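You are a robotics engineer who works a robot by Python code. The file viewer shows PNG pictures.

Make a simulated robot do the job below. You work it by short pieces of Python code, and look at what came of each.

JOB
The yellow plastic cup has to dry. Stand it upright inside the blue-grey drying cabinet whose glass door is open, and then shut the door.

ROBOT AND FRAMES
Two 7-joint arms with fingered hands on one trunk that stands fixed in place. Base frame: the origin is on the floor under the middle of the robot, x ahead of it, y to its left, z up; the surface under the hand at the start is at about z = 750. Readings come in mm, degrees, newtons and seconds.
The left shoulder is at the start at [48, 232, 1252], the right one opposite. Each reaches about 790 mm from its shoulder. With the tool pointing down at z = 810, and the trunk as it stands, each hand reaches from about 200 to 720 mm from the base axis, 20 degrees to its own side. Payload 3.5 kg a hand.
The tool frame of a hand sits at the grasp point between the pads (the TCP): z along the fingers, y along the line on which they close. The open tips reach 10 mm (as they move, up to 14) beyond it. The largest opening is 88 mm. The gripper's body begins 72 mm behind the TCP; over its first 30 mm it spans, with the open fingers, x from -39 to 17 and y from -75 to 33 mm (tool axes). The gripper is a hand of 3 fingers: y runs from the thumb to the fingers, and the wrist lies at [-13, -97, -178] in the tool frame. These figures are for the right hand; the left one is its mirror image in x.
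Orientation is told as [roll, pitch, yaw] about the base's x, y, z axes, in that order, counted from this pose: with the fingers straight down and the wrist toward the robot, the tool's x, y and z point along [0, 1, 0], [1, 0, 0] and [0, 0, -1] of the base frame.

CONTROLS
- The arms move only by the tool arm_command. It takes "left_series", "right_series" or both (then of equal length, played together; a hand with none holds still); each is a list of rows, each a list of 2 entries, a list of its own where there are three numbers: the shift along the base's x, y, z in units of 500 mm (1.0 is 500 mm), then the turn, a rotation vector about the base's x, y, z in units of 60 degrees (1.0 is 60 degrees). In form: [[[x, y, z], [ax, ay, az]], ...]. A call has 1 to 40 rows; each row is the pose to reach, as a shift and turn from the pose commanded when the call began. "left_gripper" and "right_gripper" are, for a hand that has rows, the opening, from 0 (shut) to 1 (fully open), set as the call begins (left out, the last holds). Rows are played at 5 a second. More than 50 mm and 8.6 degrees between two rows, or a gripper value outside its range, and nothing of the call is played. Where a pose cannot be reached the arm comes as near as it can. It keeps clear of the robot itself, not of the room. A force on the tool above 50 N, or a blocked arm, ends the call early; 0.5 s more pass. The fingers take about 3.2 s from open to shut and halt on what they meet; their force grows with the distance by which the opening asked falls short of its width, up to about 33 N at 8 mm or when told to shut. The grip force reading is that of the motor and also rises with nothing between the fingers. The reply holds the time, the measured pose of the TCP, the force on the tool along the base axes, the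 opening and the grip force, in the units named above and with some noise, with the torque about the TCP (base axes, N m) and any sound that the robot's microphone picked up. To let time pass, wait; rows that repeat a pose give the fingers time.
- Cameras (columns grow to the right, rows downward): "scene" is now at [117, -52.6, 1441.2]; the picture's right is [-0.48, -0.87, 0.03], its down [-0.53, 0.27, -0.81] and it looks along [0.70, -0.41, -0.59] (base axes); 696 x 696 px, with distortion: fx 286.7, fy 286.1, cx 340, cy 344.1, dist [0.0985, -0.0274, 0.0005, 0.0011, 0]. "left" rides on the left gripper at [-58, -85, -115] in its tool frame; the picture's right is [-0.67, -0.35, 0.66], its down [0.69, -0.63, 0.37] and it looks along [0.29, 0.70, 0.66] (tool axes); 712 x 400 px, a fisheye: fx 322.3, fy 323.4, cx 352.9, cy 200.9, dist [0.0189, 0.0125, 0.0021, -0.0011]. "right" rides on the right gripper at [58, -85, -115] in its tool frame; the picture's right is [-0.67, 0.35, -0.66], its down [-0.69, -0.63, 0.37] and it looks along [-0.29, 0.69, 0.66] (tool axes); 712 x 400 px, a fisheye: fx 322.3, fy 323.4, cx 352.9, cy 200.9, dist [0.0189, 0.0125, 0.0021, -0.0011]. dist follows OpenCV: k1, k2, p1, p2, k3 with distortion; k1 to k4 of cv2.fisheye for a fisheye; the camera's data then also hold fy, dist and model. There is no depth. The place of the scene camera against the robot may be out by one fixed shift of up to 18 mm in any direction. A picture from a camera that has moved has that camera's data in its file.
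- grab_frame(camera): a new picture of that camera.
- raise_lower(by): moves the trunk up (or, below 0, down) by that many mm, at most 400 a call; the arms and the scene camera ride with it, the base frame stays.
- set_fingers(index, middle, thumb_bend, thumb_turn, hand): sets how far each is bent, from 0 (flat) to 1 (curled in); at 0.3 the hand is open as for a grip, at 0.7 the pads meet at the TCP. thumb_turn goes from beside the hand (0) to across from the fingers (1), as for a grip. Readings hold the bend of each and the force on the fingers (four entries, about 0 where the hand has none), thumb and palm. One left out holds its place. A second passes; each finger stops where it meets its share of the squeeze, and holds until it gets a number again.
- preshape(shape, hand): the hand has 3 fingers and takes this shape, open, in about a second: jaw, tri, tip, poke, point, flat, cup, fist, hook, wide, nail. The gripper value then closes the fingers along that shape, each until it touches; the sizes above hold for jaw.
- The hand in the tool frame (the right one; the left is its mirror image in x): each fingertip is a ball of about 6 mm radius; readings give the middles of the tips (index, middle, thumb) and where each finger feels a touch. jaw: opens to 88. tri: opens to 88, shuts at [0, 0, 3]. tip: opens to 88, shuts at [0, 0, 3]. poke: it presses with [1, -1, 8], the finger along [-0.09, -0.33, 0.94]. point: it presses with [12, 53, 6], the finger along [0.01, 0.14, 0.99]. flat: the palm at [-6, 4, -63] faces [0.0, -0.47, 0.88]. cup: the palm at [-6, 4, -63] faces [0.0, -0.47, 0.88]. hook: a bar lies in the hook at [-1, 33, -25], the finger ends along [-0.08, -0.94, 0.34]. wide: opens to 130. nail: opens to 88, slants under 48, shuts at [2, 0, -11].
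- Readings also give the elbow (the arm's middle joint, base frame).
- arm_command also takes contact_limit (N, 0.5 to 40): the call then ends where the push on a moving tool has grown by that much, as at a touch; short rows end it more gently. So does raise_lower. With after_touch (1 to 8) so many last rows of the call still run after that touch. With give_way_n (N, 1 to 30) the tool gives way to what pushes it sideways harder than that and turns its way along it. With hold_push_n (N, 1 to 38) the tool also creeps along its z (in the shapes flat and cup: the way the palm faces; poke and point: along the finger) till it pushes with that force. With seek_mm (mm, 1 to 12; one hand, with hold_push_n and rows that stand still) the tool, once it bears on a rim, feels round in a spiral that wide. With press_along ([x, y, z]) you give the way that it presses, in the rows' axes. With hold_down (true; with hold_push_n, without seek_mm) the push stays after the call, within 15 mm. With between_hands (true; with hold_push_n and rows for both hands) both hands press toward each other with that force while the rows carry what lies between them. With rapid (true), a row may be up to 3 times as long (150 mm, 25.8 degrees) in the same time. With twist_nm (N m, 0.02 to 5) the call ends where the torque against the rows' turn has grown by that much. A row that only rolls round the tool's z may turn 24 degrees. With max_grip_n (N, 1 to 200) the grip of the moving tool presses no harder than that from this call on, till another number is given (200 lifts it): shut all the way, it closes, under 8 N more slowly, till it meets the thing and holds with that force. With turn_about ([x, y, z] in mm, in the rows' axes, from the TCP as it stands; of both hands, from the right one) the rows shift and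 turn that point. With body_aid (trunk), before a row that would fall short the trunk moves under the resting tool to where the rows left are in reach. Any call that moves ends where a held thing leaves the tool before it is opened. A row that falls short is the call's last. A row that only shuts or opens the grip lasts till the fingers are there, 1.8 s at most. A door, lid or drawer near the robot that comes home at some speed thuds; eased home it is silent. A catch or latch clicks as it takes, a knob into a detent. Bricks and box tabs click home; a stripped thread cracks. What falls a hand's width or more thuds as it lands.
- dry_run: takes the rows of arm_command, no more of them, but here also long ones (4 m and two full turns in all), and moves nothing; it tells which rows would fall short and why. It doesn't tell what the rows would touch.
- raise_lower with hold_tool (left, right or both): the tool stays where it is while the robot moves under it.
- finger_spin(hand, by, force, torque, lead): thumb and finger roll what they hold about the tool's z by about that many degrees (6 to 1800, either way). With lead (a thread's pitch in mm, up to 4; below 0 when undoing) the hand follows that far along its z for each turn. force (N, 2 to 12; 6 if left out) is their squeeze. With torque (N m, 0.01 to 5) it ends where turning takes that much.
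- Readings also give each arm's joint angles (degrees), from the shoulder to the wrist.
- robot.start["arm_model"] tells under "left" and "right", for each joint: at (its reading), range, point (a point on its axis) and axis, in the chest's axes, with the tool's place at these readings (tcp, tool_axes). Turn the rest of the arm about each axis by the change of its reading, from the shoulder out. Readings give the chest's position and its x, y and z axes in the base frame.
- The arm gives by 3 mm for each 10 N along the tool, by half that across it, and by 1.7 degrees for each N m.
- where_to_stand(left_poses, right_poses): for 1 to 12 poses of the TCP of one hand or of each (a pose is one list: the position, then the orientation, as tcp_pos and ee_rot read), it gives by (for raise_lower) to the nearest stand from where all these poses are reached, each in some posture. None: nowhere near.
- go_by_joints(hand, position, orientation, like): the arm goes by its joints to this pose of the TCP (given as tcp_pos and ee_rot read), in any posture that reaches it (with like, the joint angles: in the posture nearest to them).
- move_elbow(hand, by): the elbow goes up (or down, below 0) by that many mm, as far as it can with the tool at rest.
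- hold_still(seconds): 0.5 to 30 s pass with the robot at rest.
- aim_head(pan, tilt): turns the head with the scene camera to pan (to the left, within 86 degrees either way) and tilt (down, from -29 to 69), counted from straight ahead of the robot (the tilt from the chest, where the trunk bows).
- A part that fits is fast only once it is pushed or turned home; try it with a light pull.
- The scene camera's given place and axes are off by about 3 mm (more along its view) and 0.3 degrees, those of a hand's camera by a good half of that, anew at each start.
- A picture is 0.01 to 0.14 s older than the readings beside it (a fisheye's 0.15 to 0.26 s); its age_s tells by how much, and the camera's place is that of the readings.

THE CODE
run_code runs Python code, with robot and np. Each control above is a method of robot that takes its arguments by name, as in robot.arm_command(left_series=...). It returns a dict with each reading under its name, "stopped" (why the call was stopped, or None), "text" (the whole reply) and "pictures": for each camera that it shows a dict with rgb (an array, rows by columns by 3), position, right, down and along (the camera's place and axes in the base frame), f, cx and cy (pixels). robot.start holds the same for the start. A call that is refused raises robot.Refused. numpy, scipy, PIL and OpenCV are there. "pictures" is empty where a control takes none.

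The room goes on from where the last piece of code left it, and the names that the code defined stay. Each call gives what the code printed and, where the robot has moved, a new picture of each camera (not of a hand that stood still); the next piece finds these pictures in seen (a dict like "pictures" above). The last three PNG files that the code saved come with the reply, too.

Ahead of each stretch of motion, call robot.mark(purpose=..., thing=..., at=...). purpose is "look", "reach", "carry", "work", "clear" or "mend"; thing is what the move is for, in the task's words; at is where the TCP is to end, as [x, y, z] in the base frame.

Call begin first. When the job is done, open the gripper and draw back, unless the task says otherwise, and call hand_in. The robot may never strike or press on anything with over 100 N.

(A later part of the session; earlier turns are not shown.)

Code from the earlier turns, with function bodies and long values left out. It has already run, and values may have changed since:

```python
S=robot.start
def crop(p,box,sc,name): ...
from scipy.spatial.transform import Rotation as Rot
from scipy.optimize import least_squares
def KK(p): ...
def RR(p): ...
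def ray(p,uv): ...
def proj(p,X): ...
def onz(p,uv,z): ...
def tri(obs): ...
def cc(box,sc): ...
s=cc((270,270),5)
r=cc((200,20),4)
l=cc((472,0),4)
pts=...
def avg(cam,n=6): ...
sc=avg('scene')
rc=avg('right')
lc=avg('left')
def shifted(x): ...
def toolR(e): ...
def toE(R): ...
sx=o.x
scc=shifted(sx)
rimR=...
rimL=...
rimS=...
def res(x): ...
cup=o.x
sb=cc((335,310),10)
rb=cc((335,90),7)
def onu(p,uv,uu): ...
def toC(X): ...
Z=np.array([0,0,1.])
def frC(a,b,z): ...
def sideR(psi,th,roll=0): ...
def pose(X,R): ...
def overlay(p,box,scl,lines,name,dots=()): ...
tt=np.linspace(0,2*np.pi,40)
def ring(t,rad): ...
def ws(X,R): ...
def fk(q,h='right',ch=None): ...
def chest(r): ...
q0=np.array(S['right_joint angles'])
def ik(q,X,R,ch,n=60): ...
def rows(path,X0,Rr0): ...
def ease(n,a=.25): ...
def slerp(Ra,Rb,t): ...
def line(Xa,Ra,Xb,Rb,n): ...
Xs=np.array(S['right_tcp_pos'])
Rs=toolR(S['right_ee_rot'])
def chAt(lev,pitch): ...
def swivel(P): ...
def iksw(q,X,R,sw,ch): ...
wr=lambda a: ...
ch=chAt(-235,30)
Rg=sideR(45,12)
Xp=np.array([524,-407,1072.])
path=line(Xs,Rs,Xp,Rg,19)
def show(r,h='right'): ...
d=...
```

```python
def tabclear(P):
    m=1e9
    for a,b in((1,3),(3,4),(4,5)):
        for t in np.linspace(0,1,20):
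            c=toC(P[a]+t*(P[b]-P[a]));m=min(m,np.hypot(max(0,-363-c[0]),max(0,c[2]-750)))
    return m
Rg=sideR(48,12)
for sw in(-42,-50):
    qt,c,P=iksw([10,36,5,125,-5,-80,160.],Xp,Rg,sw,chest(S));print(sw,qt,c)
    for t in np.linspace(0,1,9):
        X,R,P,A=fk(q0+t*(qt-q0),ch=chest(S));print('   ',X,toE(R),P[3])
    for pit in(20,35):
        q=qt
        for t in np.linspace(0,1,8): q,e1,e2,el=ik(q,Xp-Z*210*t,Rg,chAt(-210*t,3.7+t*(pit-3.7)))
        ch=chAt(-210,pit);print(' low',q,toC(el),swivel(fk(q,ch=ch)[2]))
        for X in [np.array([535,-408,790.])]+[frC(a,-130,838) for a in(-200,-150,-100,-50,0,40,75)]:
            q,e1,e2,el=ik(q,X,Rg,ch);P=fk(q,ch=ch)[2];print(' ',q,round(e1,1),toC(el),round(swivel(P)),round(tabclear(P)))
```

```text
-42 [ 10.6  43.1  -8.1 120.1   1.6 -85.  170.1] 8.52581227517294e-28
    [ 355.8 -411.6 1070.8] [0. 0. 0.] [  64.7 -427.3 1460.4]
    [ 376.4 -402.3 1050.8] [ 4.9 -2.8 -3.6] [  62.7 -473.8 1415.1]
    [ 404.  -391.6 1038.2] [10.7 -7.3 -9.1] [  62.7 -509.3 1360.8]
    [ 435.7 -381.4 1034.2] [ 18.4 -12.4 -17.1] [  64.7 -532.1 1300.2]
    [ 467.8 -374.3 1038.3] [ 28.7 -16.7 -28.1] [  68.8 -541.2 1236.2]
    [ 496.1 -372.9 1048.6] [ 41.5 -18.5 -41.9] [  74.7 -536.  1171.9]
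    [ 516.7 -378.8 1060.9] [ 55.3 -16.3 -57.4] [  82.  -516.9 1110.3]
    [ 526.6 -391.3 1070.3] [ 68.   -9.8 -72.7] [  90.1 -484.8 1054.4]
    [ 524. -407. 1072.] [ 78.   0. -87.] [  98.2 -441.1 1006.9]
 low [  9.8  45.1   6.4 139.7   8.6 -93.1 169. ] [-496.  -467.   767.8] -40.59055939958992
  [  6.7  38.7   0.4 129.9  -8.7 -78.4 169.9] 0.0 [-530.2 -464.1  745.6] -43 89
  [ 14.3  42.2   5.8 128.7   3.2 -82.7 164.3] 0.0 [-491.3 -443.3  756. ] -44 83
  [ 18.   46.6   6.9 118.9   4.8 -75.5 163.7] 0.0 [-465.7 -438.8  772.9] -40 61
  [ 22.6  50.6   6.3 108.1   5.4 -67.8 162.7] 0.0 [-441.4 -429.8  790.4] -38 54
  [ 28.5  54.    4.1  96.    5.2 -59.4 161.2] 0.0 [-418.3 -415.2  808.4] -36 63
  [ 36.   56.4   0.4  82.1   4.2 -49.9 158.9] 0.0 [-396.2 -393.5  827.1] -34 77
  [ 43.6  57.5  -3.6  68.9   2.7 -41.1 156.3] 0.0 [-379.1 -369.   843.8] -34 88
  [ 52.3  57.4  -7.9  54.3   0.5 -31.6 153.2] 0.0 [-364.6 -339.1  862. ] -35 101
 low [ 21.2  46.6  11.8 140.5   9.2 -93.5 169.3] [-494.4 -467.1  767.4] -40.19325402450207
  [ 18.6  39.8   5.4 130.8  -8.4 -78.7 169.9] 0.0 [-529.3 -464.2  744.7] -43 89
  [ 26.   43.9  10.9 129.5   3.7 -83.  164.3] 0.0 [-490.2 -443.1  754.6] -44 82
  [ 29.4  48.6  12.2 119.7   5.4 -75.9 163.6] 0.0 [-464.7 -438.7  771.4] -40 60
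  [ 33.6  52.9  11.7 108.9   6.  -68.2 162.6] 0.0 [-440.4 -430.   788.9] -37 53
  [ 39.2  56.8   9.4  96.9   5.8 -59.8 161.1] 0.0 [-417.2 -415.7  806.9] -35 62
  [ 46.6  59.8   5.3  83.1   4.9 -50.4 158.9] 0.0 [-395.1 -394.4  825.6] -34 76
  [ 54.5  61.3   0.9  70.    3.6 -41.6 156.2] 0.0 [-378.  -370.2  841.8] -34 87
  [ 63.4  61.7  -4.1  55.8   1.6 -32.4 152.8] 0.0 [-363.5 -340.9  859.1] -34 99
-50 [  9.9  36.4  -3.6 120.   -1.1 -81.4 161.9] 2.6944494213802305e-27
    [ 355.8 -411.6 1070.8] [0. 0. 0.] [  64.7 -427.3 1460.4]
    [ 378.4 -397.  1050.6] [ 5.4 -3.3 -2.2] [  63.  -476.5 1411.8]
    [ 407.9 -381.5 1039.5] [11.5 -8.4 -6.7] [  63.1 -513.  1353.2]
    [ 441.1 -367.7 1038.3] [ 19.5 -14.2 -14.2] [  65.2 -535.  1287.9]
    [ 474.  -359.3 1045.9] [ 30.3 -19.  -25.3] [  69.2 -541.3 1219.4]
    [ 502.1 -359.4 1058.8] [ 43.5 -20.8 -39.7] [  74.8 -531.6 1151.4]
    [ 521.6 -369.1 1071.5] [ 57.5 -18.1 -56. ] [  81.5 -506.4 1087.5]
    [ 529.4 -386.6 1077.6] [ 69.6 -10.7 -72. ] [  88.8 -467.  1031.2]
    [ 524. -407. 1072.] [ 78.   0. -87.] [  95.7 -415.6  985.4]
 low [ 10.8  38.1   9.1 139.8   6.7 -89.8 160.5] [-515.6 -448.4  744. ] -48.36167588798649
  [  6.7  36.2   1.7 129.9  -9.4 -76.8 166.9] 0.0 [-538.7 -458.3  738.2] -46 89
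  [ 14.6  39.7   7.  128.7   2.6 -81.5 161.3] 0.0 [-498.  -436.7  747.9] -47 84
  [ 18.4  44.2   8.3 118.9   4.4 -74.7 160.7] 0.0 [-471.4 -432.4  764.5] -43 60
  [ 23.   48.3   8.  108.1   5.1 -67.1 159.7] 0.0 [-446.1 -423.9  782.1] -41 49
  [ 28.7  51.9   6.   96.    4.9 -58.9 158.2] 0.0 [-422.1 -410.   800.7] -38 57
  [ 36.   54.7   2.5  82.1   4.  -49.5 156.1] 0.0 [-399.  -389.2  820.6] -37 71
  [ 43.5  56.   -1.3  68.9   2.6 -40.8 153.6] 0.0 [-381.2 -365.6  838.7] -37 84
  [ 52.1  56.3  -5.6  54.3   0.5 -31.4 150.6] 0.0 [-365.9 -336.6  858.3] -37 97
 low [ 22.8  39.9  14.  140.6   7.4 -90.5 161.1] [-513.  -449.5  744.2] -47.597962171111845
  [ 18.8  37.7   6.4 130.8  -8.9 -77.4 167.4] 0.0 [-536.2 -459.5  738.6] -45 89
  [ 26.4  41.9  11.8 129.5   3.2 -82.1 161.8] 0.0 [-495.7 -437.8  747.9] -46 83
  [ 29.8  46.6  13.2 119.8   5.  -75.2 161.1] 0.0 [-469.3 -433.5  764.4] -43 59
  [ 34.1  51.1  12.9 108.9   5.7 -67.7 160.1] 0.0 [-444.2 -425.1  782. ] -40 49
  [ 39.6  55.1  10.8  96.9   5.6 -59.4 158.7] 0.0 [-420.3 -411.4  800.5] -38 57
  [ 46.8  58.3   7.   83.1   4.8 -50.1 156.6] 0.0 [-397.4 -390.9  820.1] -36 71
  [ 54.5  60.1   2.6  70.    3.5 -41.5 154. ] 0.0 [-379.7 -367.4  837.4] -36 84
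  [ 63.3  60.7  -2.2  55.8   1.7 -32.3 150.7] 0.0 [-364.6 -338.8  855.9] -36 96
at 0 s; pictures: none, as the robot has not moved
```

```python
P=fk(q0,ch=chest(S))[2]
def sil(p,C,rad):
    n=C-p['position'];n/=np.linalg.norm(n);a=np.cross(n,Z);a/=np.linalg.norm(a);b=np.cross(n,a)
    return C+rad*(np.outer(np.cos(tt),a)+np.outer(np.sin(tt),b))
PL=fk(S['left_joint angles'],'left',chest(S))[2]
L=[(sil(scc,Q[4]+t*(Q[5]-Q[4]),32),(255,0,0)) for t in(0,.3,.6) for Q in(P,PL)]
overlay(dict(scc,rgb=sc['rgb']),(0,180,696,420),2,L,'a.png')
Rg=sideR(45,12)
for nm,qi in(('b',[15,80,-15,120,-160,100,35.]),('c',[15,80,-15,120,20,-100,-145.])):
  for sw in(5,):
    qt,c,P=iksw(qi,Xp,Rg,sw,chest(S));print(nm,sw,qt,c)
    for t in np.linspace(0,1,9):
        X,R,P,A=fk(q0+t*(qt-q0),ch=chest(S));print('   ',X,toE(R),P[3])
    q=qt;pit=28
    for t in np.linspace(0,1,8): q,e1,e2,el=ik(q,Xp-Z*210*t,Rg,chAt(-210*t,3.7+t*(pit-3.7)))
    ch=chAt(-210,pit);print(' low',q,toC(el),swivel(fk(q,ch=ch)[2]))
    for X in [np.array([535,-408,790.])]+[frC(a,-130,838) for a in(-200,-150,-100,-50,0,40,75)]:
        q,e1,e2,el=ik(q,X,sideR(np.interp(toC(X)[0],[-240,-50],[45,28]),12),ch);P=fk(q,ch=ch)[2];print(' ',q,round(e1,1),toC(el),round(swivel(P)),round(tabclear(P)))
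print('branch a, J7=162 held')
for psi in(45,52,60):
  for th in(12,16):
    out=[]
    for uu,zz in((-234,790),(-200,830),(-150,855),(-100,850),(-50,840),(0,838),(70,830)):
        X=frC(uu,-125,zz);R=sideR(psi,th)
        def f(q):
            Xc,Rc,P,A=fk(np.r_[q,162],ch=ch);return np.concatenate([(X-Xc)/5,Rot.from_matrix(R@Rc.T).as_rotvec(degrees=True)])
        o=least_squares(f,[25,45,8,100,3,-60]);P=fk(np.r_[o.x,162],ch=ch)[2];out.append((round(swivel(P)),round(tabclear(P)),round(o.x[3])))
    print(psi,th,out)
```

```text
b 5 [  39.2   77.1  -56.   121.2 -223.3  107.2  -27.1] 4.973132841248323e-27
    [ 355.8 -411.6 1070.8] [0. 0. 0.] [  64.7 -427.3 1460.4]
    [ 363.7 -384.3 1065.7] [-11.8  -5.5  38.2] [  54.1 -460.7 1431.3]
    [ 350.1 -361.7 1045.7] [-25.   -0.2  75.9] [  50.1 -489.  1397.1]
    [ 331.2 -359.3 1011.7] [-31.6  14.6 110.5] [  53.  -511.3 1359.2]
    [ 328.4 -380.3  973.6] [-25.2  32.8 145.7] [  63.  -527.  1319.6]
    [ 356.3 -413.6  948.7] [  -0.1   44.4 -170.4] [  79.8 -535.3 1279.8]
    [ 412.7 -439.4  954. ] [  34.1   38.7 -125.9] [ 102.4 -536.  1241.8]
    [ 477.9 -439.5  997.4] [ 58.6  20.3 -99.9] [ 129.9 -528.7 1206.9]
    [ 524. -407. 1072.] [ 78.   0. -90.] [ 160.8 -513.6 1176.5]
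 low [ 155.6   60.6 -145.   132.2 -162.   116.4   12.5] [-395.6 -228.1 1176.7] 51.41876669542032
  [ 140.5   51.3 -145.   121.3 -162.   113.1   23.2] 90.6 [-384.3 -170.5 1118.2] 57 151
  [ 147.3   65.6 -145.   115.9 -162.   102.2    9.3] 75.8 [-371.6 -245.3 1142.5] 50 183
  [ 142.7   69.6 -145.   104.1 -162.    92.2    7.5] 63.5 [-360.2 -263.2 1123.3] 50 173
  [ 137.3   69.2 -145.    93.1 -162.    85.6    9.3] 50.9 [-353.1 -259.9 1104.1] 53 157
  [ 131.5   67.2 -145.    82.1 -162.    80.2   12.3] 35.9 [-347.6 -250.4 1082.7] 57 139
  [ 126.2   66.3 -145.    71.1 -162.    70.    15.9] 24.2 [-342.9 -247.7 1062. ] 60 128
  [ 121.3   64.8 -145.    61.7 -162.    61.9   20. ] 12.2 [-340.  -243.5 1041.9] 64 119
  [ 116.4   63.3 -144.1   52.4 -161.6   54.5   23.3] 0.0 [-338.2 -240.2 1020.7] 66 113
c 5 [  39.2   77.1  -56.   121.1   25.1 -107.2 -138.8] 2.2535202391531995e-27
    [ 355.8 -411.6 1070.8] [0. 0. 0.] [  64.7 -427.3 1460.4]
    [ 357.3 -460.4 1056. ] [-23.    4.9  20.9] [  54.1 -460.7 1431.3]
    [ 368.4 -500.9 1048.4] [-42.7  19.5  38. ] [  50.1 -489.  1397.1]
    [ 388.6 -526.7 1047.7] [-58.6  40.6  50.3] [  53.  -511.4 1359.2]
    [ 415.7 -533.6 1051.5] [-73.2  65.6  57.3] [  63.1 -527.  1319.5]
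    [ 446.3 -521.2 1057. ] [142.7  86.2 -69.2] [  79.8 -535.3 1279.8]
    [ 476.7 -492.2 1061.8] [ 98.6  58.4 -98.1] [ 102.5 -536.  1241.7]
    [ 503.4 -452.1 1066. ] [ 87.9  29.3 -94.5] [ 130.  -528.7 1206.8]
    [ 524. -407. 1072.] [ 78.   0. -90.] [ 160.9 -513.6 1176.4]
 low [  39.5   98.2  -37.7  141.3   35.1 -118.7 -123.6] [-380.3 -460.4 1001.4] 17.557334402450667
  [  38.3   85.4  -44.8  131.5   21.3 -116.7 -125.8] 0.0 [-379.8 -452.3  931.2] 12 92
  [  43.9   88.9  -39.4  129.7   31.  -115.1 -130.8] 0.0 [-372.  -444.7  956.2] 10 117
  [  48.5   86.6  -40.1  119.3   30.8 -109.6 -135.5] 0.0 [-366.6 -432.2  949. ] 8 112
  [  53.8   83.   -41.3  107.7   29.7 -104.5 -140.7] 0.0 [-360.2 -413.9  938. ] 5 112
  [  60.    78.4  -43.1   94.4   27.7  -99.  -146.2] 0.0 [-353.2 -388.3  926.5] 2 112
  [  65.8   75.8  -46.5   80.8   22.8  -86.2 -152.7] 0.0 [-347.5 -366.5  925.6] 2 112
  [  71.3   72.2  -49.4   67.5   18.7  -75.3 -157.9] 0.0 [-343.3 -341.3  923.3] 1 112
  [  77.1   67.6  -52.3   52.7   14.6  -64.3 -162.7] 0.0 [-340.6 -309.4  921.7] -1 112
branch a, J7=162 held
45 12 [(-56, 91, 129), (-50, 82, 128), (-45, 59, 120), (-42, 52, 109), (-39, 56, 96), (-35, 74, 83), (-32, 96, 57)]
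45 16 [(-53, 96, 130), (-48, 81, 129), (-43, 63, 121), (-38, 64, 110), (-34, 72, 97), (-30, 92, 83), (-23, 116, 57)]
52 12 [(-47, 85, 129), (-42, 81, 128), (-37, 68, 120), (-33, 69, 109), (-30, 76, 96), (-26, 92, 82), (-22, 105, 55)]
52 16 [(-44, 91, 131), (-39, 81, 129), (-34, 78, 121), (-29, 84, 109), (-25, 95, 96), (-20, 112, 82), (-13, 117, 56)]
60 12 [(-37, 78, 129), (-32, 84, 127), (-27, 87, 119), (-24, 93, 107), (-20, 100, 94), (-17, 113, 79), (-12, 105, 50)]
60 16 [(-34, 86, 130), (-29, 89, 128), (-23, 102, 119), (-19, 113, 107), (-15, 121, 94), (-10, 125, 80), (-3, 117, 52)]
at 0 s; pictures: a.png
```

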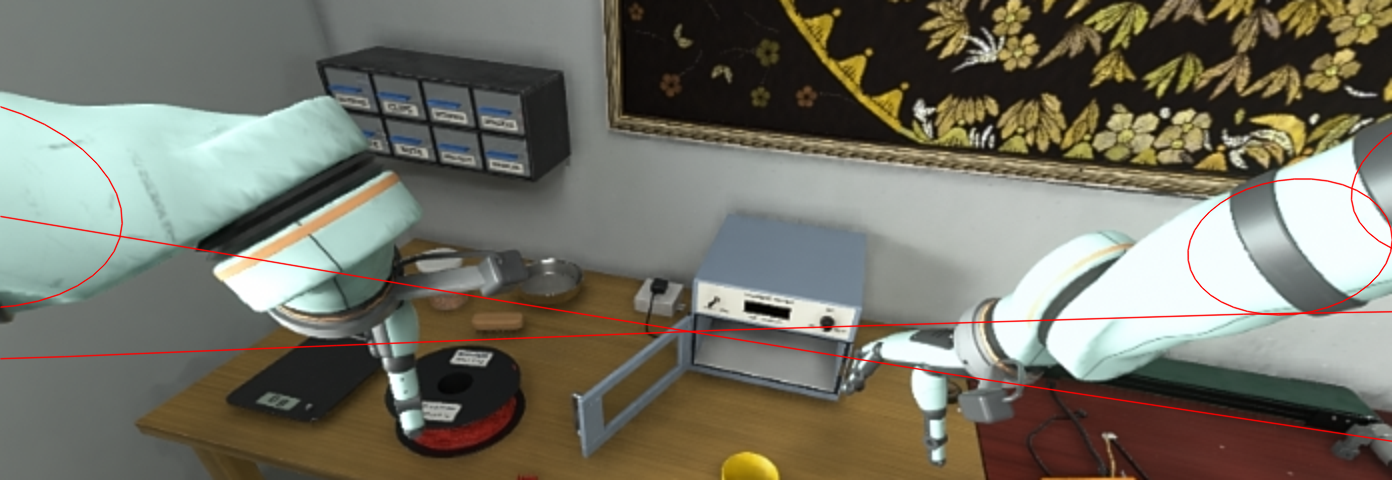

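```python
PSI,TH=54,13
Rg=sideR(PSI,TH);Xp=np.array([527,-408,1072.])
def ik7(q,X,R,j7,ch):
    def f(q):
        Xc,Rc,P,A=fk(np.r_[q,j7],ch=ch);return np.concatenate([(X-Xc)/5,Rot.from_matrix(R@Rc.T).as_rotvec(degrees=True)])
    o=least_squares(f,q[:6]);q=np.r_[o.x,j7];return q,fk(q,ch=ch)[2]
qt,P=ik7([10,36,0,120,0,-80],Xp,Rg,161,chest(S));print(qt,swivel(P))
print(min(fk(q0+t*(qt-q0),ch=chest(S))[0][2] for t in np.linspace(0,1,20)))
robot.mark(purpose='reach',thing='yellow plastic cup',at=[536,-406,790])
r_=robot.preshape(shape='wide',hand='right')
r_=robot.go_by_joints(hand='right',position=Xp.tolist(),orientation=toE(Rg).tolist(),like=qt.tolist());print(r_['text'])
```

```text
[  8.2  43.   -3.6 120.    4.3 -75.2 161. ] -42.782977578906504
1039.555078446087
clock: 3.0
left_tcp_pos: [495.8, -35.1, 1156.5]
left_ee_rot: [0.1, 0.1, 0.1]
left_contact_force: [0.0, -0.5, -0.1]
left_moment: [0.0, -0.02, 0.04]
left_gripper_width: 88.0
left_finger_force: 0.1
left_shape: jaw
left_bend: [0.3, 0.3, 0.3, 0.97]
left_finger forces: [0.0, 0.0, 0.0, 0.0, 0.1, 0.0]
left_fingertips: [[-4.2, 49.0, 2.4], [8.5, 49.2, 3.0], [-0.1, -49.4, 0.7]]
left_joint angles: [118.4, 34.7, -91.5, 95.3, -126.1, 86.9, -115.9]
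left_elbow: [315.7, 251.2, 1387.7]
right_tcp_pos: [526.8, -410.1, 1070.0]
right_ee_rot: [76.9, 0.2, -81.2]
right_contact_force: [0.5, -0.1, 0.8]
right_moment: [0.0, 0.01, -0.04]
right_gripper_width: 129.6
right_finger_force: 0.1
right_shape: wide
right_bend: [0.13, 0.15, 0.0, 1.0]
right_finger forces: [0.0, 0.1, 0.0, 0.0, 0.0, 0.1]
right_fingertips: [[4.2, 70.2, -11.8], [-9.0, 70.5, -11.1], [0.0, -70.5, -13.2]]
right_joint angles: [29.9, 80.3, -46.5, 121.4, 143.3, 88.8, -21.9]
right_elbow: [131.6, -522.3, 1177.3]
trunk travel left (down, up): [-302.0, 153.0]
chest position: [-6.9, -2.5, 1226.2]
chest axes: [[0.9979, 0.0002, -0.0653], [-0.0001, 1.0, 0.0015], [0.0653, -0.0015, 0.9979]]
head pan, tilt: [-29.1, 32.9]
at 3 s; pictures: scene, right
```

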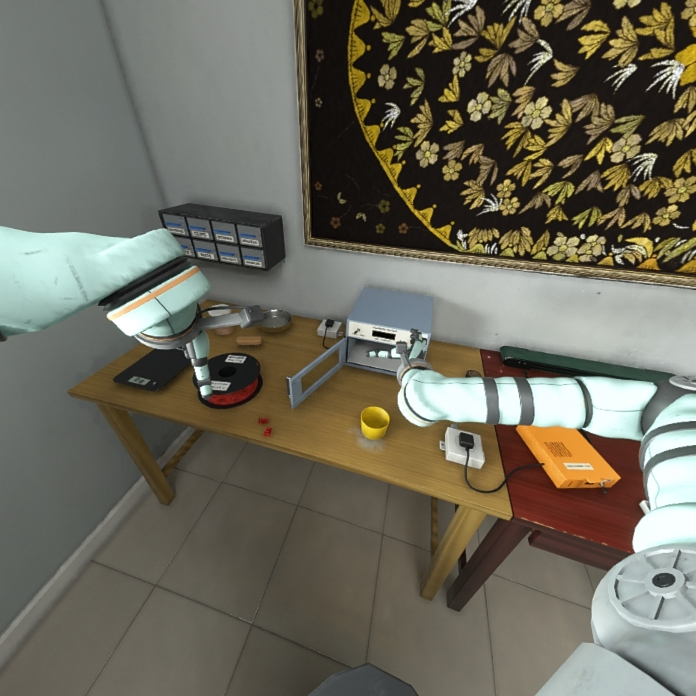

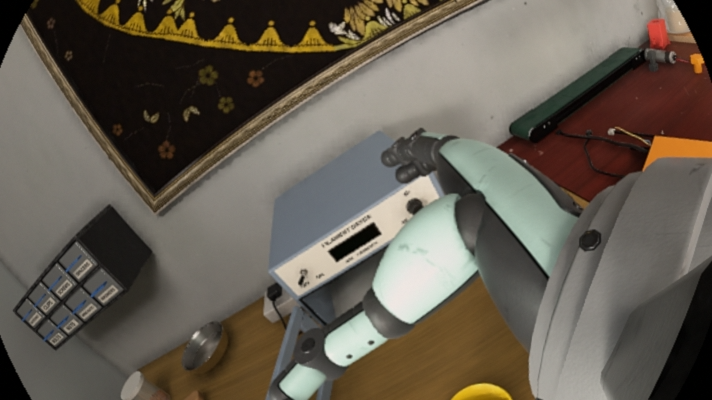

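```python
P1=dict(seen)
q1=np.array(r_['right_joint angles']);print(swivel(fk(q1,ch=chest(r_))[2]),fk(q1,ch=chest(r_))[0])
for lev in(-210,-230):
 for psiP in(54,45,36):
  for pit in(28,):
    q=q1
    for t in np.linspace(0,1,8): q,e1,e2,el=ik(q,Xp+Z*lev*t,Rg,chAt(lev*t,3.7+t*(pit-3.7)))
    ch=chAt(lev,pit);print(lev,psiP,' low',q,round(e1,1),toC(el),swivel(fk(q,ch=ch)[2]))
    for X in [np.array([535,-408,790.])]+[frC(a,-125,838) for a in(-200,-150,-100,-50,0,40,75)]:
        q,e1,e2,el=ik(q,X,sideR(np.interp(toC(X)[0],[-240,-50],[54,psiP]),13),ch);P=fk(q,ch=ch)[2];print(' ',q,round(e1,1),toC(el),round(swivel(P)),round(tabclear(P)))
crop(seen['right'],(250,110,470,400),4,'a.png')
```

```text
5.13466737121982 [ 526.8 -408.5 1072.4]
-210 54  low [ 28.8 108.2 -32.  140.6 142.2  98.7  -6.2] 0.0 [-393.5 -467.4 1050.4] 29.339530557728423
  [ 26.2  90.1 -34.8 131.7 129.3  97.3 -12.9] 0.0 [-391.7 -477.1  953.7] 17 86
  [ 30.8  96.5 -30.  129.6 143.   90.6 -11.9] 0.0 [-385.3 -469.2  990.9] 18 117
  [ 32.8  95.4 -29.3 119.5 148.8  78.4  -8.4] 0.0 [-383.3 -466.3  986.3] 17 116
  [ 36.4  92.1 -29.3 108.4 153.5  66.9  -7.8] 0.0 [-379.2 -459.4  971.6] 14 116
  [ 41.8  87.6 -29.9  96.  157.9  55.7  -9.1] 0.0 [-373.  -445.6  952. ] 9 116
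  [ 49.9  83.  -33.2  81.9 162.   44.4 -10.3] 0.0 [-363.7 -421.6  936.3] 5 116
  [ 69.9  84.1 -59.9  68.9 162.   35.8   5.1] 0.0 [-347.6 -386.7  961.8] 16 116
  [ 78.4  78.8 -68.8  53.8 162.   25.8  12.4] 0.0 [-339.7 -352.4  956.7] 18 116
-210 45  low [ 28.8 108.2 -32.  140.6 142.2  98.7  -6.2] 0.0 [-393.5 -467.4 1050.4] 29.339530557728423
  [ 26.3  89.9 -34.6 131.7 129.3  97.8 -13.4] 0.0 [-391.7 -477.   952.3] 17 86
  [ 32.   94.6 -30.  129.8 142.4  94.  -15.2] 0.0 [-383.9 -467.4  981.7] 16 118
  [ 35.3  92.  -29.5 119.9 147.8  86.  -14.8] 0.0 [-380.3 -461.1  970.2] 13 116
  [ 39.9  88.  -29.7 109.1 152.   78.5 -16.3] 0.0 [-375.  -449.5  952.6] 9 116
  [ 45.7  83.1 -30.3  97.1 155.3  71.3 -18.8] 0.0 [-368.3 -430.7  933.3] 4 116
  [ 51.6  78.4 -30.7  83.2 159.1  59.6 -19.9] 0.0 [-361.7 -407.7  918.3] -1 116
  [ 57.8  73.9 -31.4  70.1 161.9  49.6 -21.4] 0.0 [-355.4 -380.7  908.2] -6 116
  [ 60.8  62.6 -15.3  55.5 162.   38.3 -36. ] 0.0 [-357.8 -339.3  874.8] -26 112
-210 36  low [ 28.8 108.2 -32.  140.6 142.2  98.7  -6.2] 0.0 [-393.5 -467.4 1050.4] 29.339530557728423
  [ 26.3  89.6 -34.5 131.7 129.2  98.2 -13.9] 0.0 [-391.8 -476.8  950.9] 16 87
  [ 33.1  92.8 -30.1 129.8 141.4  97.6 -18.4] 0.0 [-382.6 -465.1  972.6] 14 118
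  [ 38.   88.6 -30.  119.9 145.6  93.7 -20.9] 0.0 [-377.3 -453.9  954.2] 9 116
  [ 43.8  83.6 -30.5 108.8 148.4  90.2 -24.1] 0.0 [-370.7 -435.8  933.7] 4 116
  [ 50.5  78.  -31.3  96.2 150.   86.2 -27.2] 0.0 [-363.3 -409.5  914.5] -2 116
  [ 55.4  73.9 -30.9  82.5 153.6  74.  -26.8] 0.0 [-358.3 -386.6  903.7] -6 116
  [ 60.9  69.7 -30.9  69.4 155.9  63.6 -26.8] 0.0 [-353.5 -359.8  896.9] -11 116
  [ 67.3  65.2 -31.   55.1 157.2  53.  -26.6] 0.0 [-349.1 -326.9  895. ] -15 116
-230 54  low [ 13.6 113.5 -18.4 142.  143.   99.6  -1.5] 0.0 [-390.7 -452.7 1049.7] 34.90728592329969
  [ 11.   86.4 -13.7 135.6 132.6  94.7 -20.2] 0.0 [-404.4 -494.8  916.4] 10 86
  [ 13.3  94.   -6.4 132.5 146.9  89.5 -18.8] 0.0 [-392.1 -482.7  957.6] 12 117
  [ 16.8  92.3  -6.9 122.4 152.7  77.6 -16.8] 0.0 [-389.7 -479.4  949.4] 10 116
  [ 23.5  89.3  -9.7 111.5 157.7  66.7 -17.4] 0.0 [-384.3 -470.4  933.4] 7 116
  [ 34.7  89.2 -19.4  99.7 162.   56.5 -14.4] 0.0 [-372.5 -451.8  933.6] 7 116
  [ 75.5  95.3 -70.8  87.6 162.   47.    7.1] 0.0 [-351.3 -410.1  984.3] 24 116
  [ 92.5  90.9 -91.7  74.7 162.   38.3  17.6] 0.0 [-339.8 -378.   989.8] 30 116
  [ 95.9  84.9 -97.2  60.7 161.9  29.2  25.4] 0.0 [-331.5 -348.5  980.1] 33 116
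-230 45  low [ 13.6 113.5 -18.4 142.  143.   99.6  -1.5] 0.0 [-390.7 -452.7 1049.7] 34.90728592329969
  [ 11.2  85.8 -13.5 135.6 132.5  95.  -21. ] 0.0 [-405.1 -495.   913.4] 9 86
  [ 16.4  91.4  -8.  132.8 145.7  93.2 -23. ] 0.0 [-391.  -480.9  944.1] 9 118
  [ 22.3  88.7  -9.9 123.  150.5  85.8 -23.6] 0.0 [-386.1 -472.7  930.1] 6 116
  [ 29.7  85.1 -12.7 112.5 154.3  79.1 -25.6] 0.0 [-379.1 -458.4  912.5] 1 116
  [ 37.9  80.8 -15.7 100.8 157.1  72.5 -28.3] 0.0 [-370.4 -437.1  894.8] -4 116
  [ 45.2  76.8 -17.4  87.5 161.1  61.5 -30.1] 0.0 [-362.1 -412.9  881.9] -9 116
  [ 49.5  63.6  -3.8  74.9 162.   51.5 -46.5] 0.0 [-365.2 -372.3  833.8] -30 84
  [ 58.9  48.7  16.6  62.  162.   40.8 -71. ] 0.0 [-370.6 -302.8  802.5] -60 53
-230 36  low [ 13.6 113.5 -18.4 142.  143.   99.6  -1.5] 0.0 [-390.7 -452.7 1049.7] 34.90728592329969
  [ 11.3  85.2 -13.4 135.6 132.3  95.3 -21.8] 0.0 [-405.8 -495.2  910.4] 8 87
  [ 19.1  89.1  -9.4 133.  144.2  97.  -26.9] 0.0 [-389.7 -478.1  931.6] 6 118
  [ 27.3  85.4 -12.7 123.2 147.3  94.1 -29.8] 0.0 [-382.1 -463.3  913.1] 2 116
  [ 35.8  81.1 -16.  112.4 149.   91.3 -33. ] 0.0 [-373.3 -442.1  894. ] -3 116
  [ 44.4  76.2 -18.9 100.2 149.7  88.  -35.9] 0.0 [-363.8 -413.6  877.1] -9 116
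  [ 50.2  72.5 -19.1  87.  153.3  76.2 -35.8] 0.0 [-357.5 -390.2  867.7] -13 111
  [ 56.3  69.  -19.7  74.6 155.7  66.2 -36. ] 0.0 [-351.3 -364.1  863.2] -18 107
  [ 63.   65.5 -20.4  61.7 157.3  56.5 -36.2] 0.0 [-345.3 -334.1  863.5] -22 106
at 3 s; pictures: a.png
```

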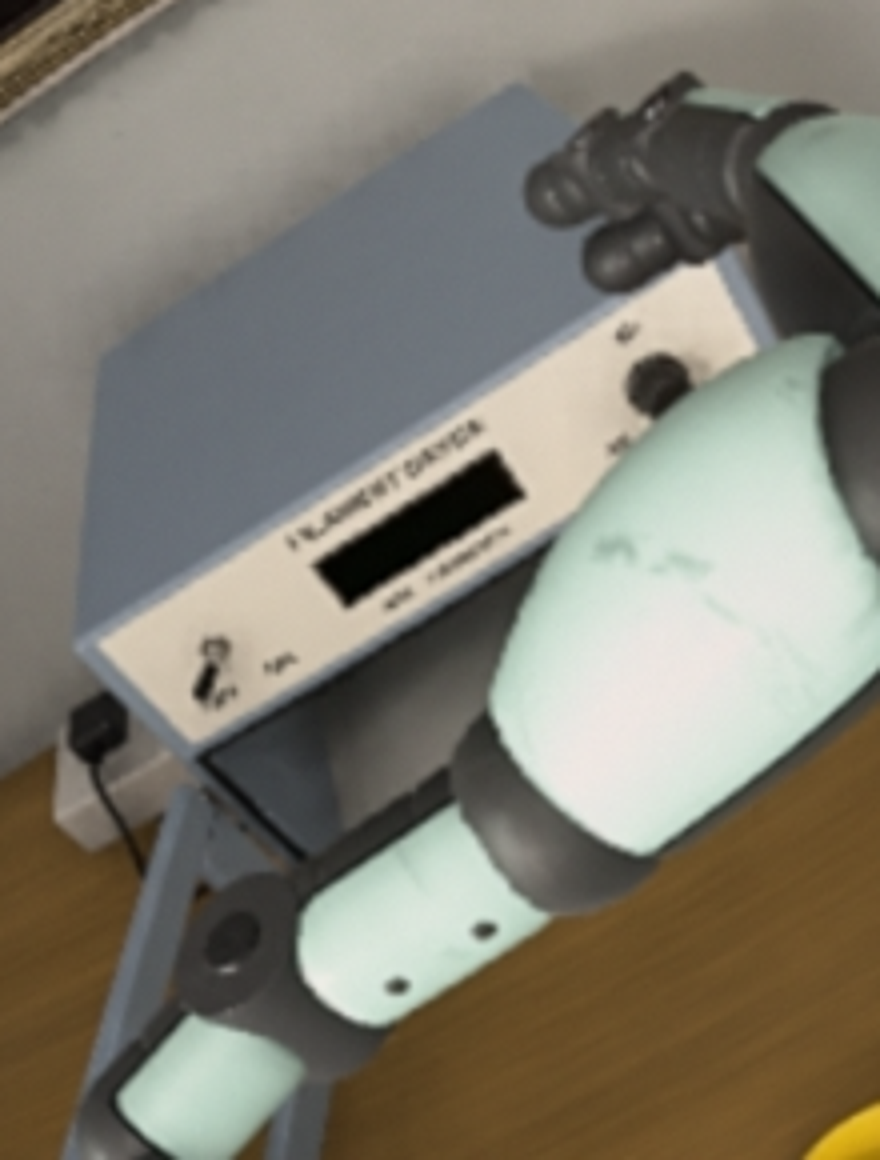

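```python
r_=robot.raise_lower(by=-215);print(r_['text'])
print(fk(r_['right_joint angles'],ch=chest(r_)))
```

```text
clock: 6.2
left_tcp_pos: [494.0, -34.8, 942.4]
left_ee_rot: [0.1, -0.2, 0.1]
left_contact_force: [0.1, 0.1, 0.6]
left_moment: [0.02, -0.01, -0.01]
left_gripper_width: 88.0
left_finger_force: 0.1
left_shape: jaw
left_bend: [0.3, 0.3, 0.3, 0.97]
left_finger forces: [0.0, 0.0, 0.1, 0.1, 0.1, 0.0]
left_fingertips: [[-4.2, 49.0, 2.4], [8.5, 49.2, 3.0], [-0.1, -49.4, 0.7]]
left_joint angles: [146.6, 42.2, -95.3, 111.8, -120.4, 90.6, -105.2]
left_elbow: [373.4, 257.3, 1198.1]
right_tcp_pos: [525.9, -408.4, 855.5]
right_ee_rot: [76.9, -0.2, -80.9]
right_contact_force: [-0.6, -0.2, -0.6]
right_moment: [0.01, -0.01, 0.02]
right_gripper_width: 129.6
right_finger_force: 0.2
right_shape: wide
right_bend: [0.13, 0.15, 0.0, 1.0]
right_finger forces: [0.1, 0.0, 0.0, 0.0, 0.0, 0.1]
right_fingertips: [[4.2, 70.2, -11.8], [-9.0, 70.5, -11.1], [0.0, -70.5, -13.2]]
right_joint angles: [6.8, 93.7, -11.1, 139.1, 141.4, 95.8, -20.2]
right_elbow: [153.4, -537.8, 987.3]
trunk travel left (down, up): [-87.0, 368.0]
chest position: [76.7, -1.5, 994.5]
chest axes: [[0.9376, 0.0005, -0.3478], [0.0, 1.0, 0.0016], [0.3478, -0.0015, 0.9376]]
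head pan, tilt: [-29.1, 32.9]
(array([ 524.8, -406.3,  859.5]), array([[ 0.2,  0.2,  1. ],
       [ 0. , -1. ,  0.2],
       [ 1. ,  0. , -0.2]]), array([[ 112.2, -172.8,  982.4],
       [ 114.5, -240.1,  981.7],
       [ 119. , -330.3,  986.5],
       [ 155.5, -539.9,  985.3],
       [ 227.2, -488. ,  948.4],
       [ 335.5, -338.5,  887.3],
       [ 383. , -364.3,  877.4]]), array([[ 0.1, -1. ,  0.3],
       [-1. , -0. ,  0.2],
       [ 0. , -1. ,  0.1],
       [ 0.4,  0.1,  0.9],
       [ 0.6,  0.8, -0.3],
       [ 0.4, -0. , -0.9],
       [ 0.9, -0.5, -0.2]]))
at 6 s; pictures: scene, right, left
```

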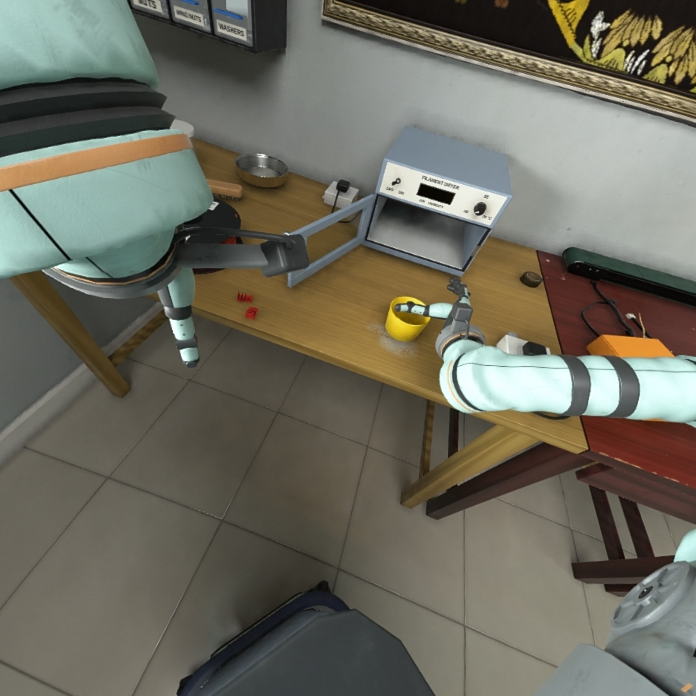

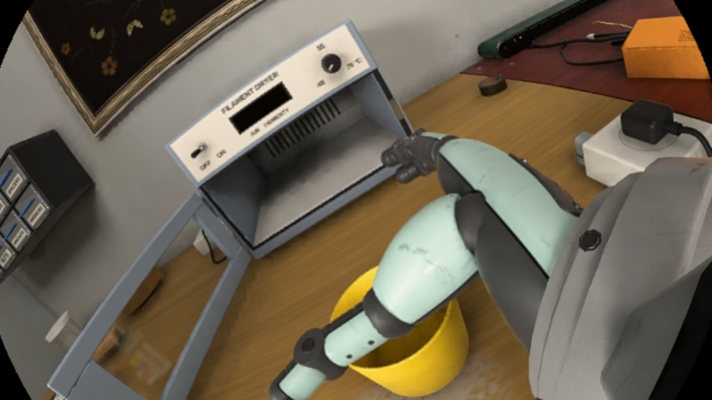

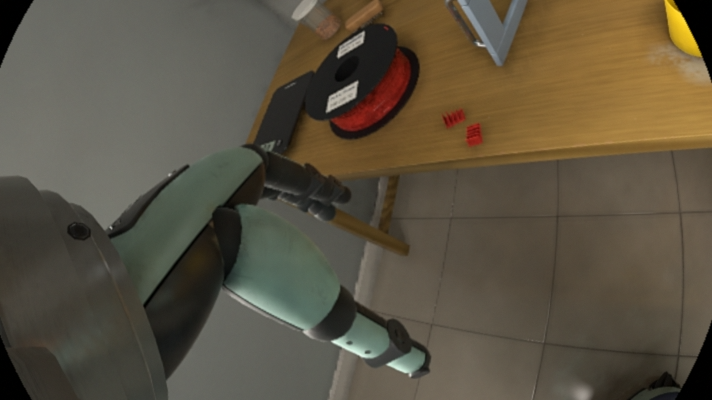

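```python
r2c=avg('right',4);s2c=avg('scene',4);l2c=avg('left',4)
def circ(c,rad,z): return np.stack([c[0]+rad*np.cos(tt),c[1]+rad*np.sin(tt),np.full_like(tt,z)],1)
def poly(pp,n=12): 
    pp=[frC(*a) for a in pp];return np.concatenate([np.linspace(a,b,n) for a,b in zip(pp[:-1],pp[1:])])
CAB=[(poly([(0,0,787),(0,-245,787),(0,-245,890),(0,0,890),(0,0,787)]),(0,255,0))]
CUP=[(circ(cup,39.6,812),(255,0,0)),(circ(cup,30,750),(0,0,255))]
overlay(r2c,(300,240,500,400),5,CUP,'a.png')
overlay(r2c,(155,10,435,275),4,CAB,'b.png')
def fixs(p,x=None):
    x=sx if x is None else x
    p=dict(p);p['position']=p['position']+x[:3];R=Rot.from_rotvec(np.radians(x[3:6])).as_matrix()
    for a in('right','down','along'): p[a]=R@p[a]
    return p
overlay(fixs(s2c),(340,140,540,360),5,CAB+CUP,'c.png')
```

```text
at 6 s; pictures: a.png, b.png, c.png
```

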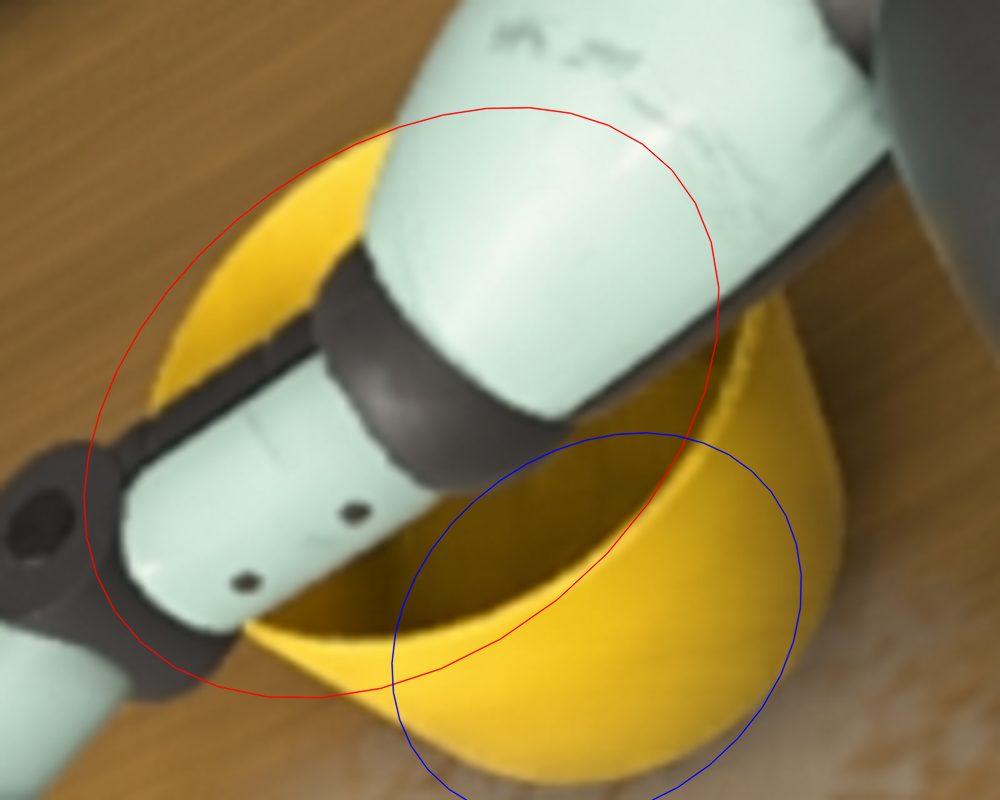

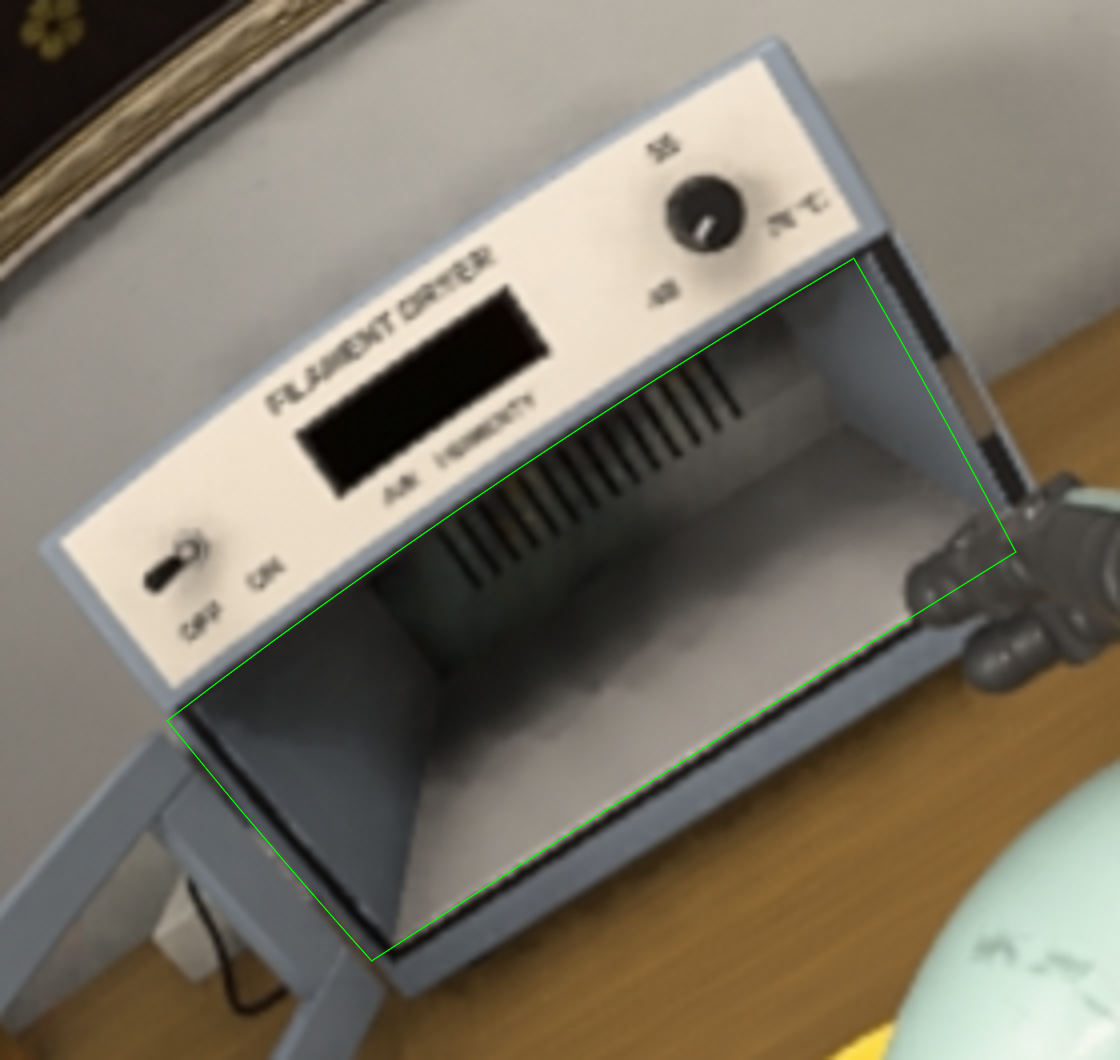

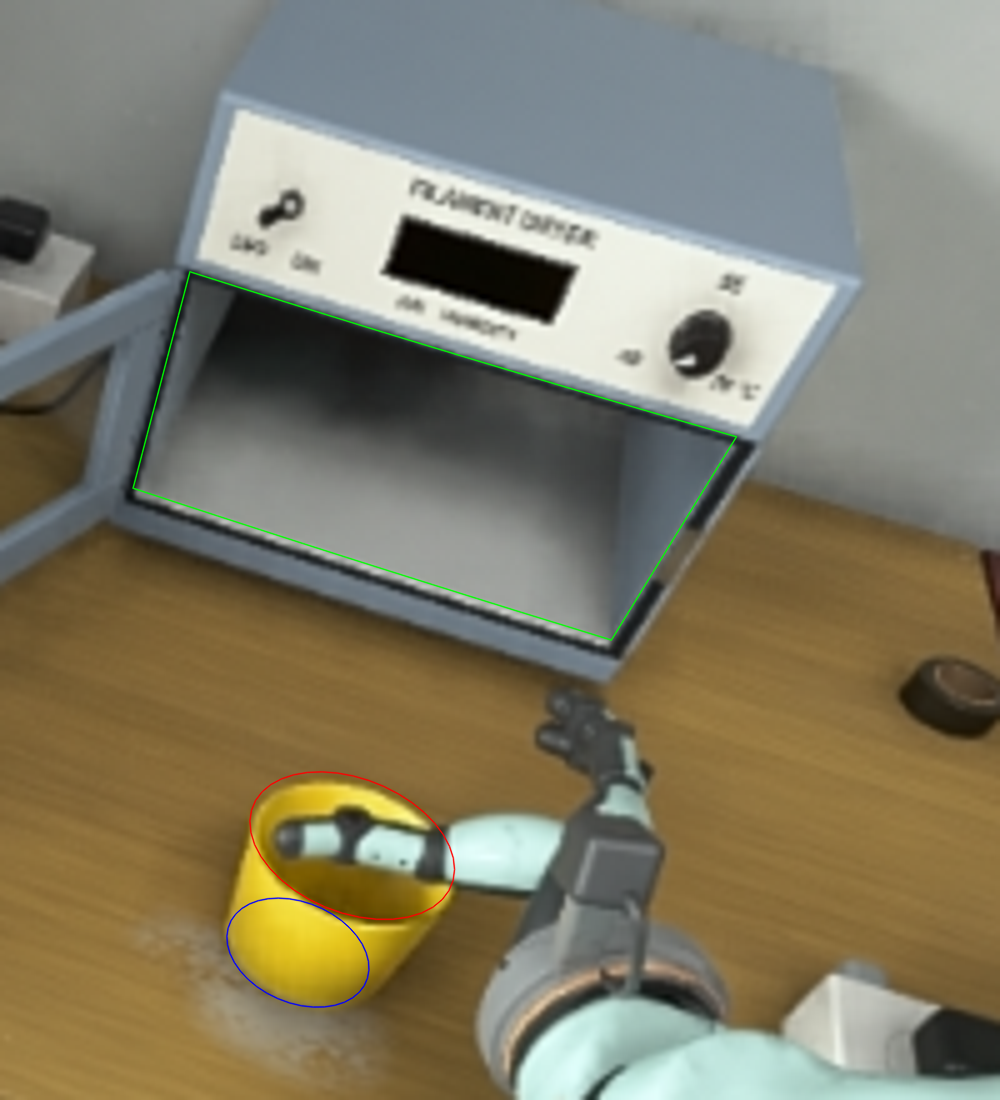

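```python
r1c=P1['right']
print(r2c['position'],seen['right']['position'],np.array(r_['right_tcp_pos'])+toolR(r_['right_ee_rot'])@[58,-85,-115])
g=robot.grab_frame(camera='right');print(g['text'][:1500])
a1=cc((250,110),4);a2=cc((155,10),4);b2=cc((340,140),5);c2=cc((300,240),5)
V={'s0':('scene',sc),'r0':('right',rc),'l0':('left',lc),'r1':('right',r1c),'r2':('right',r2c),'s2':('scene',s2c),'l2':('left',l2c)}
OB={
'pTL':{'s0':sb(140,108),'r0':rb(580,132),'r1':a1(96,643),'r2':a2(59,543),'s2':b2(237,108)},
'pBL':{'s0':sb(133,258),'r0':rb(420,238),'r1':a1(194,743),'r2':a2(172,692),'s2':b2(197,255)},
'pTR':{'s0':sb(927,244),'r2':a2(760,55),'s2':b2(837,287)},
'pBR':{'s0':sb(890,395),'r2':a2(862,226),'s2':b2(751,427)},
'dTL':{'s0':sb(375,202),'r1':a1(313,564),'r2':a2(295,433),'s2':b2(402,214)},
'dTR':{'s0':sb(607,243),'r1':a1(498,448),'r2':a2(510,285),'s2':b2(578,265)},
'dBR':{'s0':sb(597,300),'r1':a1(526,495),'r2':a2(551,354),'s2':b2(553,325)},
'dBL':{'s0':sb(369,257),'r1':a1(347,609),'r2':a2(339,500),'s2':b2(382,273)},
'FL':{'s0':sb(122,512),'r0':rb(146,431),'l0':l(420,131),'r2':a2(392,944),'s2':b2(136,492)},
'FR':{'s0':sb(822,660),'s2':b2(612,647)},
'undR':{'s0':sb(915,412),'r2':a2(890,231),'s2':b2(757,444)},
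'undL':{'s0':sb(120,266),'r1':a1(196,756),'r2':a2(174,712),'s2':b2(181,263)},
'topL':{'s0':sb(122,92),'r0':rb(586,100),'r1':a1(76,645),'r2':a2(40,545),'s2':b2(221,93)},
'topR':{'s0':sb(955,236),'r2':a2(776,37),'s2':b2(861,279)},
'knob':{'s0':sb(785,320),'r1':a1(658,390),'r2':a2(707,218),'s2':b2(697,350)},
'dBot':{'s0':s(117,693),'r0':r(153,268),'l0':l(274,600),'s2':(291,287),'l2':(501,66)},
'red1':{'s0':pts['red1'][0][1],'r0':pts['red1'][1][1],'l0':pts['red1'][2][1],'s2':(244.5,297),'l2':(454,118)},
'red2':{'s0':pts['red2'][0][1],'r0':pts['red2'][1][1],'l0':pts['red2'][2][1],'s2':(251,313),'l2':(474,134.5)},
}
for k in('door top free inner','door window free bottom','door window free top','door window hinge bottom'):
    OB[k]={'s0':pts[k][0][1],'r0':pts[k][1][1],'l0':pts[k][2][1]}
RIM={'r0':rimR,'l0':rimL,'s0':rimS,'r2':[c2(*q) for q in[(392,127),(300,178),(220,262),(160,385),(370,647),(500,618),(612,548),(703,457),(758,320)]],
     's2':[b2(*q) for q in[(330,779),(275,793),(251,830),(300,901),(390,927),(435,915),(400,797)]]}
def fixc(p,x):
    p=dict(p);M=RR(p);p['position']=p['position']+M@x[:3];M=M@Rot.from_rotvec(np.radians(x[3:])).as_matrix()
    p['right'],p['down'],p['along']=M.T;return p
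names=list(OB);X0=np.array([tri([(V[w][1],q) for w,q in OB[k].items()])[0] for k in names])
tipsW=np.array(g['right_tcp_pos'] if 'right_tcp_pos' in g else r_['right_tcp_pos'])+np.array(r_['right_fingertips'])@toolR(g.get('right_ee_rot',r_['right_ee_rot'])).T
ci={'scene':0,'right':6,'left':12};vi={w:18+6*i for i,w in enumerate(V)};n0=18+6*len(V)
def views(x): return {w:fixc(p,x[ci[c]:ci[c]+6]+x[vi[w]:vi[w]+6]) for w,(c,p) in V.items()}
def res(x):
    C=views(x);out=[x[0:3]/10,x[3:6]/.3,x[6:9]/1.8,x[9:12]/.18,x[12:15]/1.8,x[15:18]/.18]
    for w in V: out+= [x[vi[w]:vi[w]+3]/.7,x[vi[w]+3:vi[w]+6]/.15]
    X=x[n0+4:].reshape(-1,3);cp=x[n0:n0+4]
    for k,Xk in zip(names,X):
        for w,q in OB[k].items(): out.append((proj(C[w],Xk)[0]-q)/.6)
    for w,rim in RIM.items(): out.append([(np.linalg.norm(onz(C[w],q,cp[2])[:2]-cp[:2])-cp[3])/(.5 if w=='r2' else 1.2) for q in rim])
    out.append((proj(C['s2'],tipsW)-np.array([b2(558,703),b2(551,738),b2(288,840)])).ravel()/1.)
    return np.concatenate(out)
o=least_squares(res,np.r_[np.zeros(n0),cup,X0.ravel()],loss='soft_l1');xb=o.x
print(o.cost,len(o.fun),np.round(xb[:n0].reshape(-1,6),2).tolist());print('cup',xb[n0:n0+4],toC(xb[n0:n0+3]))
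XP=dict(zip(names,xb[n0+4:].reshape(-1,3)))
for k in names: print(k,toC(XP[k]))
C=views(xb);print(proj(C['r2'],tipsW),a2(938,595),a2(997,657))
for z in(748,752,756): print(z,[round(np.linalg.norm(onz(C['r2'],c2(*q),z)[:2]-xb[n0:n0+2]),1) for q in[(500,772),(570,784),(680,752),(770,680),(835,570)]])
```

```text
[ 416.1 -339.6  938.8] [ 416.1 -339.6  938.8] [ 414.8 -339.8  937.8]
taken
37.321236352989615 286 [[-5.63, -4.28, 1.06, 0.01, 0.14, -0.16], [-1.5, 2.45, -2.61, -0.24, 0.04, 0.05], [1.25, 0.02, 0.49, -0.02, 0.06, 0.03], [0.11, 0.06, 0.28, -0.05, 0.03, 0.03], [0.14, 0.38, -0.06, -0.1, 0.08, -0.08], [0.33, 0.05, 0.12, -0.04, 0.09, 0.04], [-0.32, -0.4, -0.36, 0.11, -0.24, 0.12], [-0.02, 0.25, 0.16, -0.14, 0.11, 0.01], [-0.14, -0.07, -0.27, 0.06, 0.0, -0.07], [-0.15, -0.05, -0.05, 0.03, -0.04, -0.02]]
cup [ 529.3 -411.3  805.4   39.9] [-235.9 -146.   805.4]
pTL [  6.3  -0.9 950. ]
pBL [  6.3  -0.8 892.4]
pTR [   5.3 -250.1  950.4]
pBR [   6.6 -250.9  892.6]
dTL [  5.3 -80.7 932.1]
dTR [   6.  -155.6  931.7]
dBR [   7.  -154.9  908.5]
dBL [  5.9 -80.  908.6]
FL [  3.9  -3.  781.6]
FR [   5.9 -250.6  779.5]
undR [   7.8 -257.8  886.8]
undL [  8.1   4.3 886.4]
topL [  8.    6.1 953.2]
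topR [  10.7 -258.   953. ]
knob [   2.8 -212.7  917.8]
dBot [-249.7   96.4  771. ]
red1 [-301.9  168.4  752.3]
red2 [-331.7  138.9  750.5]
door top free inner [-253.6   92.5  888.5]
door window free bottom [-211.1   82.7  797. ]
door window free top [-214.4   82.3  868.2]
door window hinge bottom [-22.4  19.5 791. ]
[[393.7 156.9]
 [406.4 172.6]
 [293.7 392.6]] (389.125, 158.375) (403.875, 173.875)
748 [np.float64(33.6), np.float64(33.3), np.float64(31.9), np.float64(31.1), np.float64(32.1)]
752 [np.float64(34.4), np.float64(34.7), np.float64(34.0), np.float64(33.3), np.float64(33.6)]
756 [np.float64(35.4), np.float64(36.3), np.float64(36.1), np.float64(35.4), np.float64(35.2)]
at 6 s; pictures: none, as the robot has not moved
```

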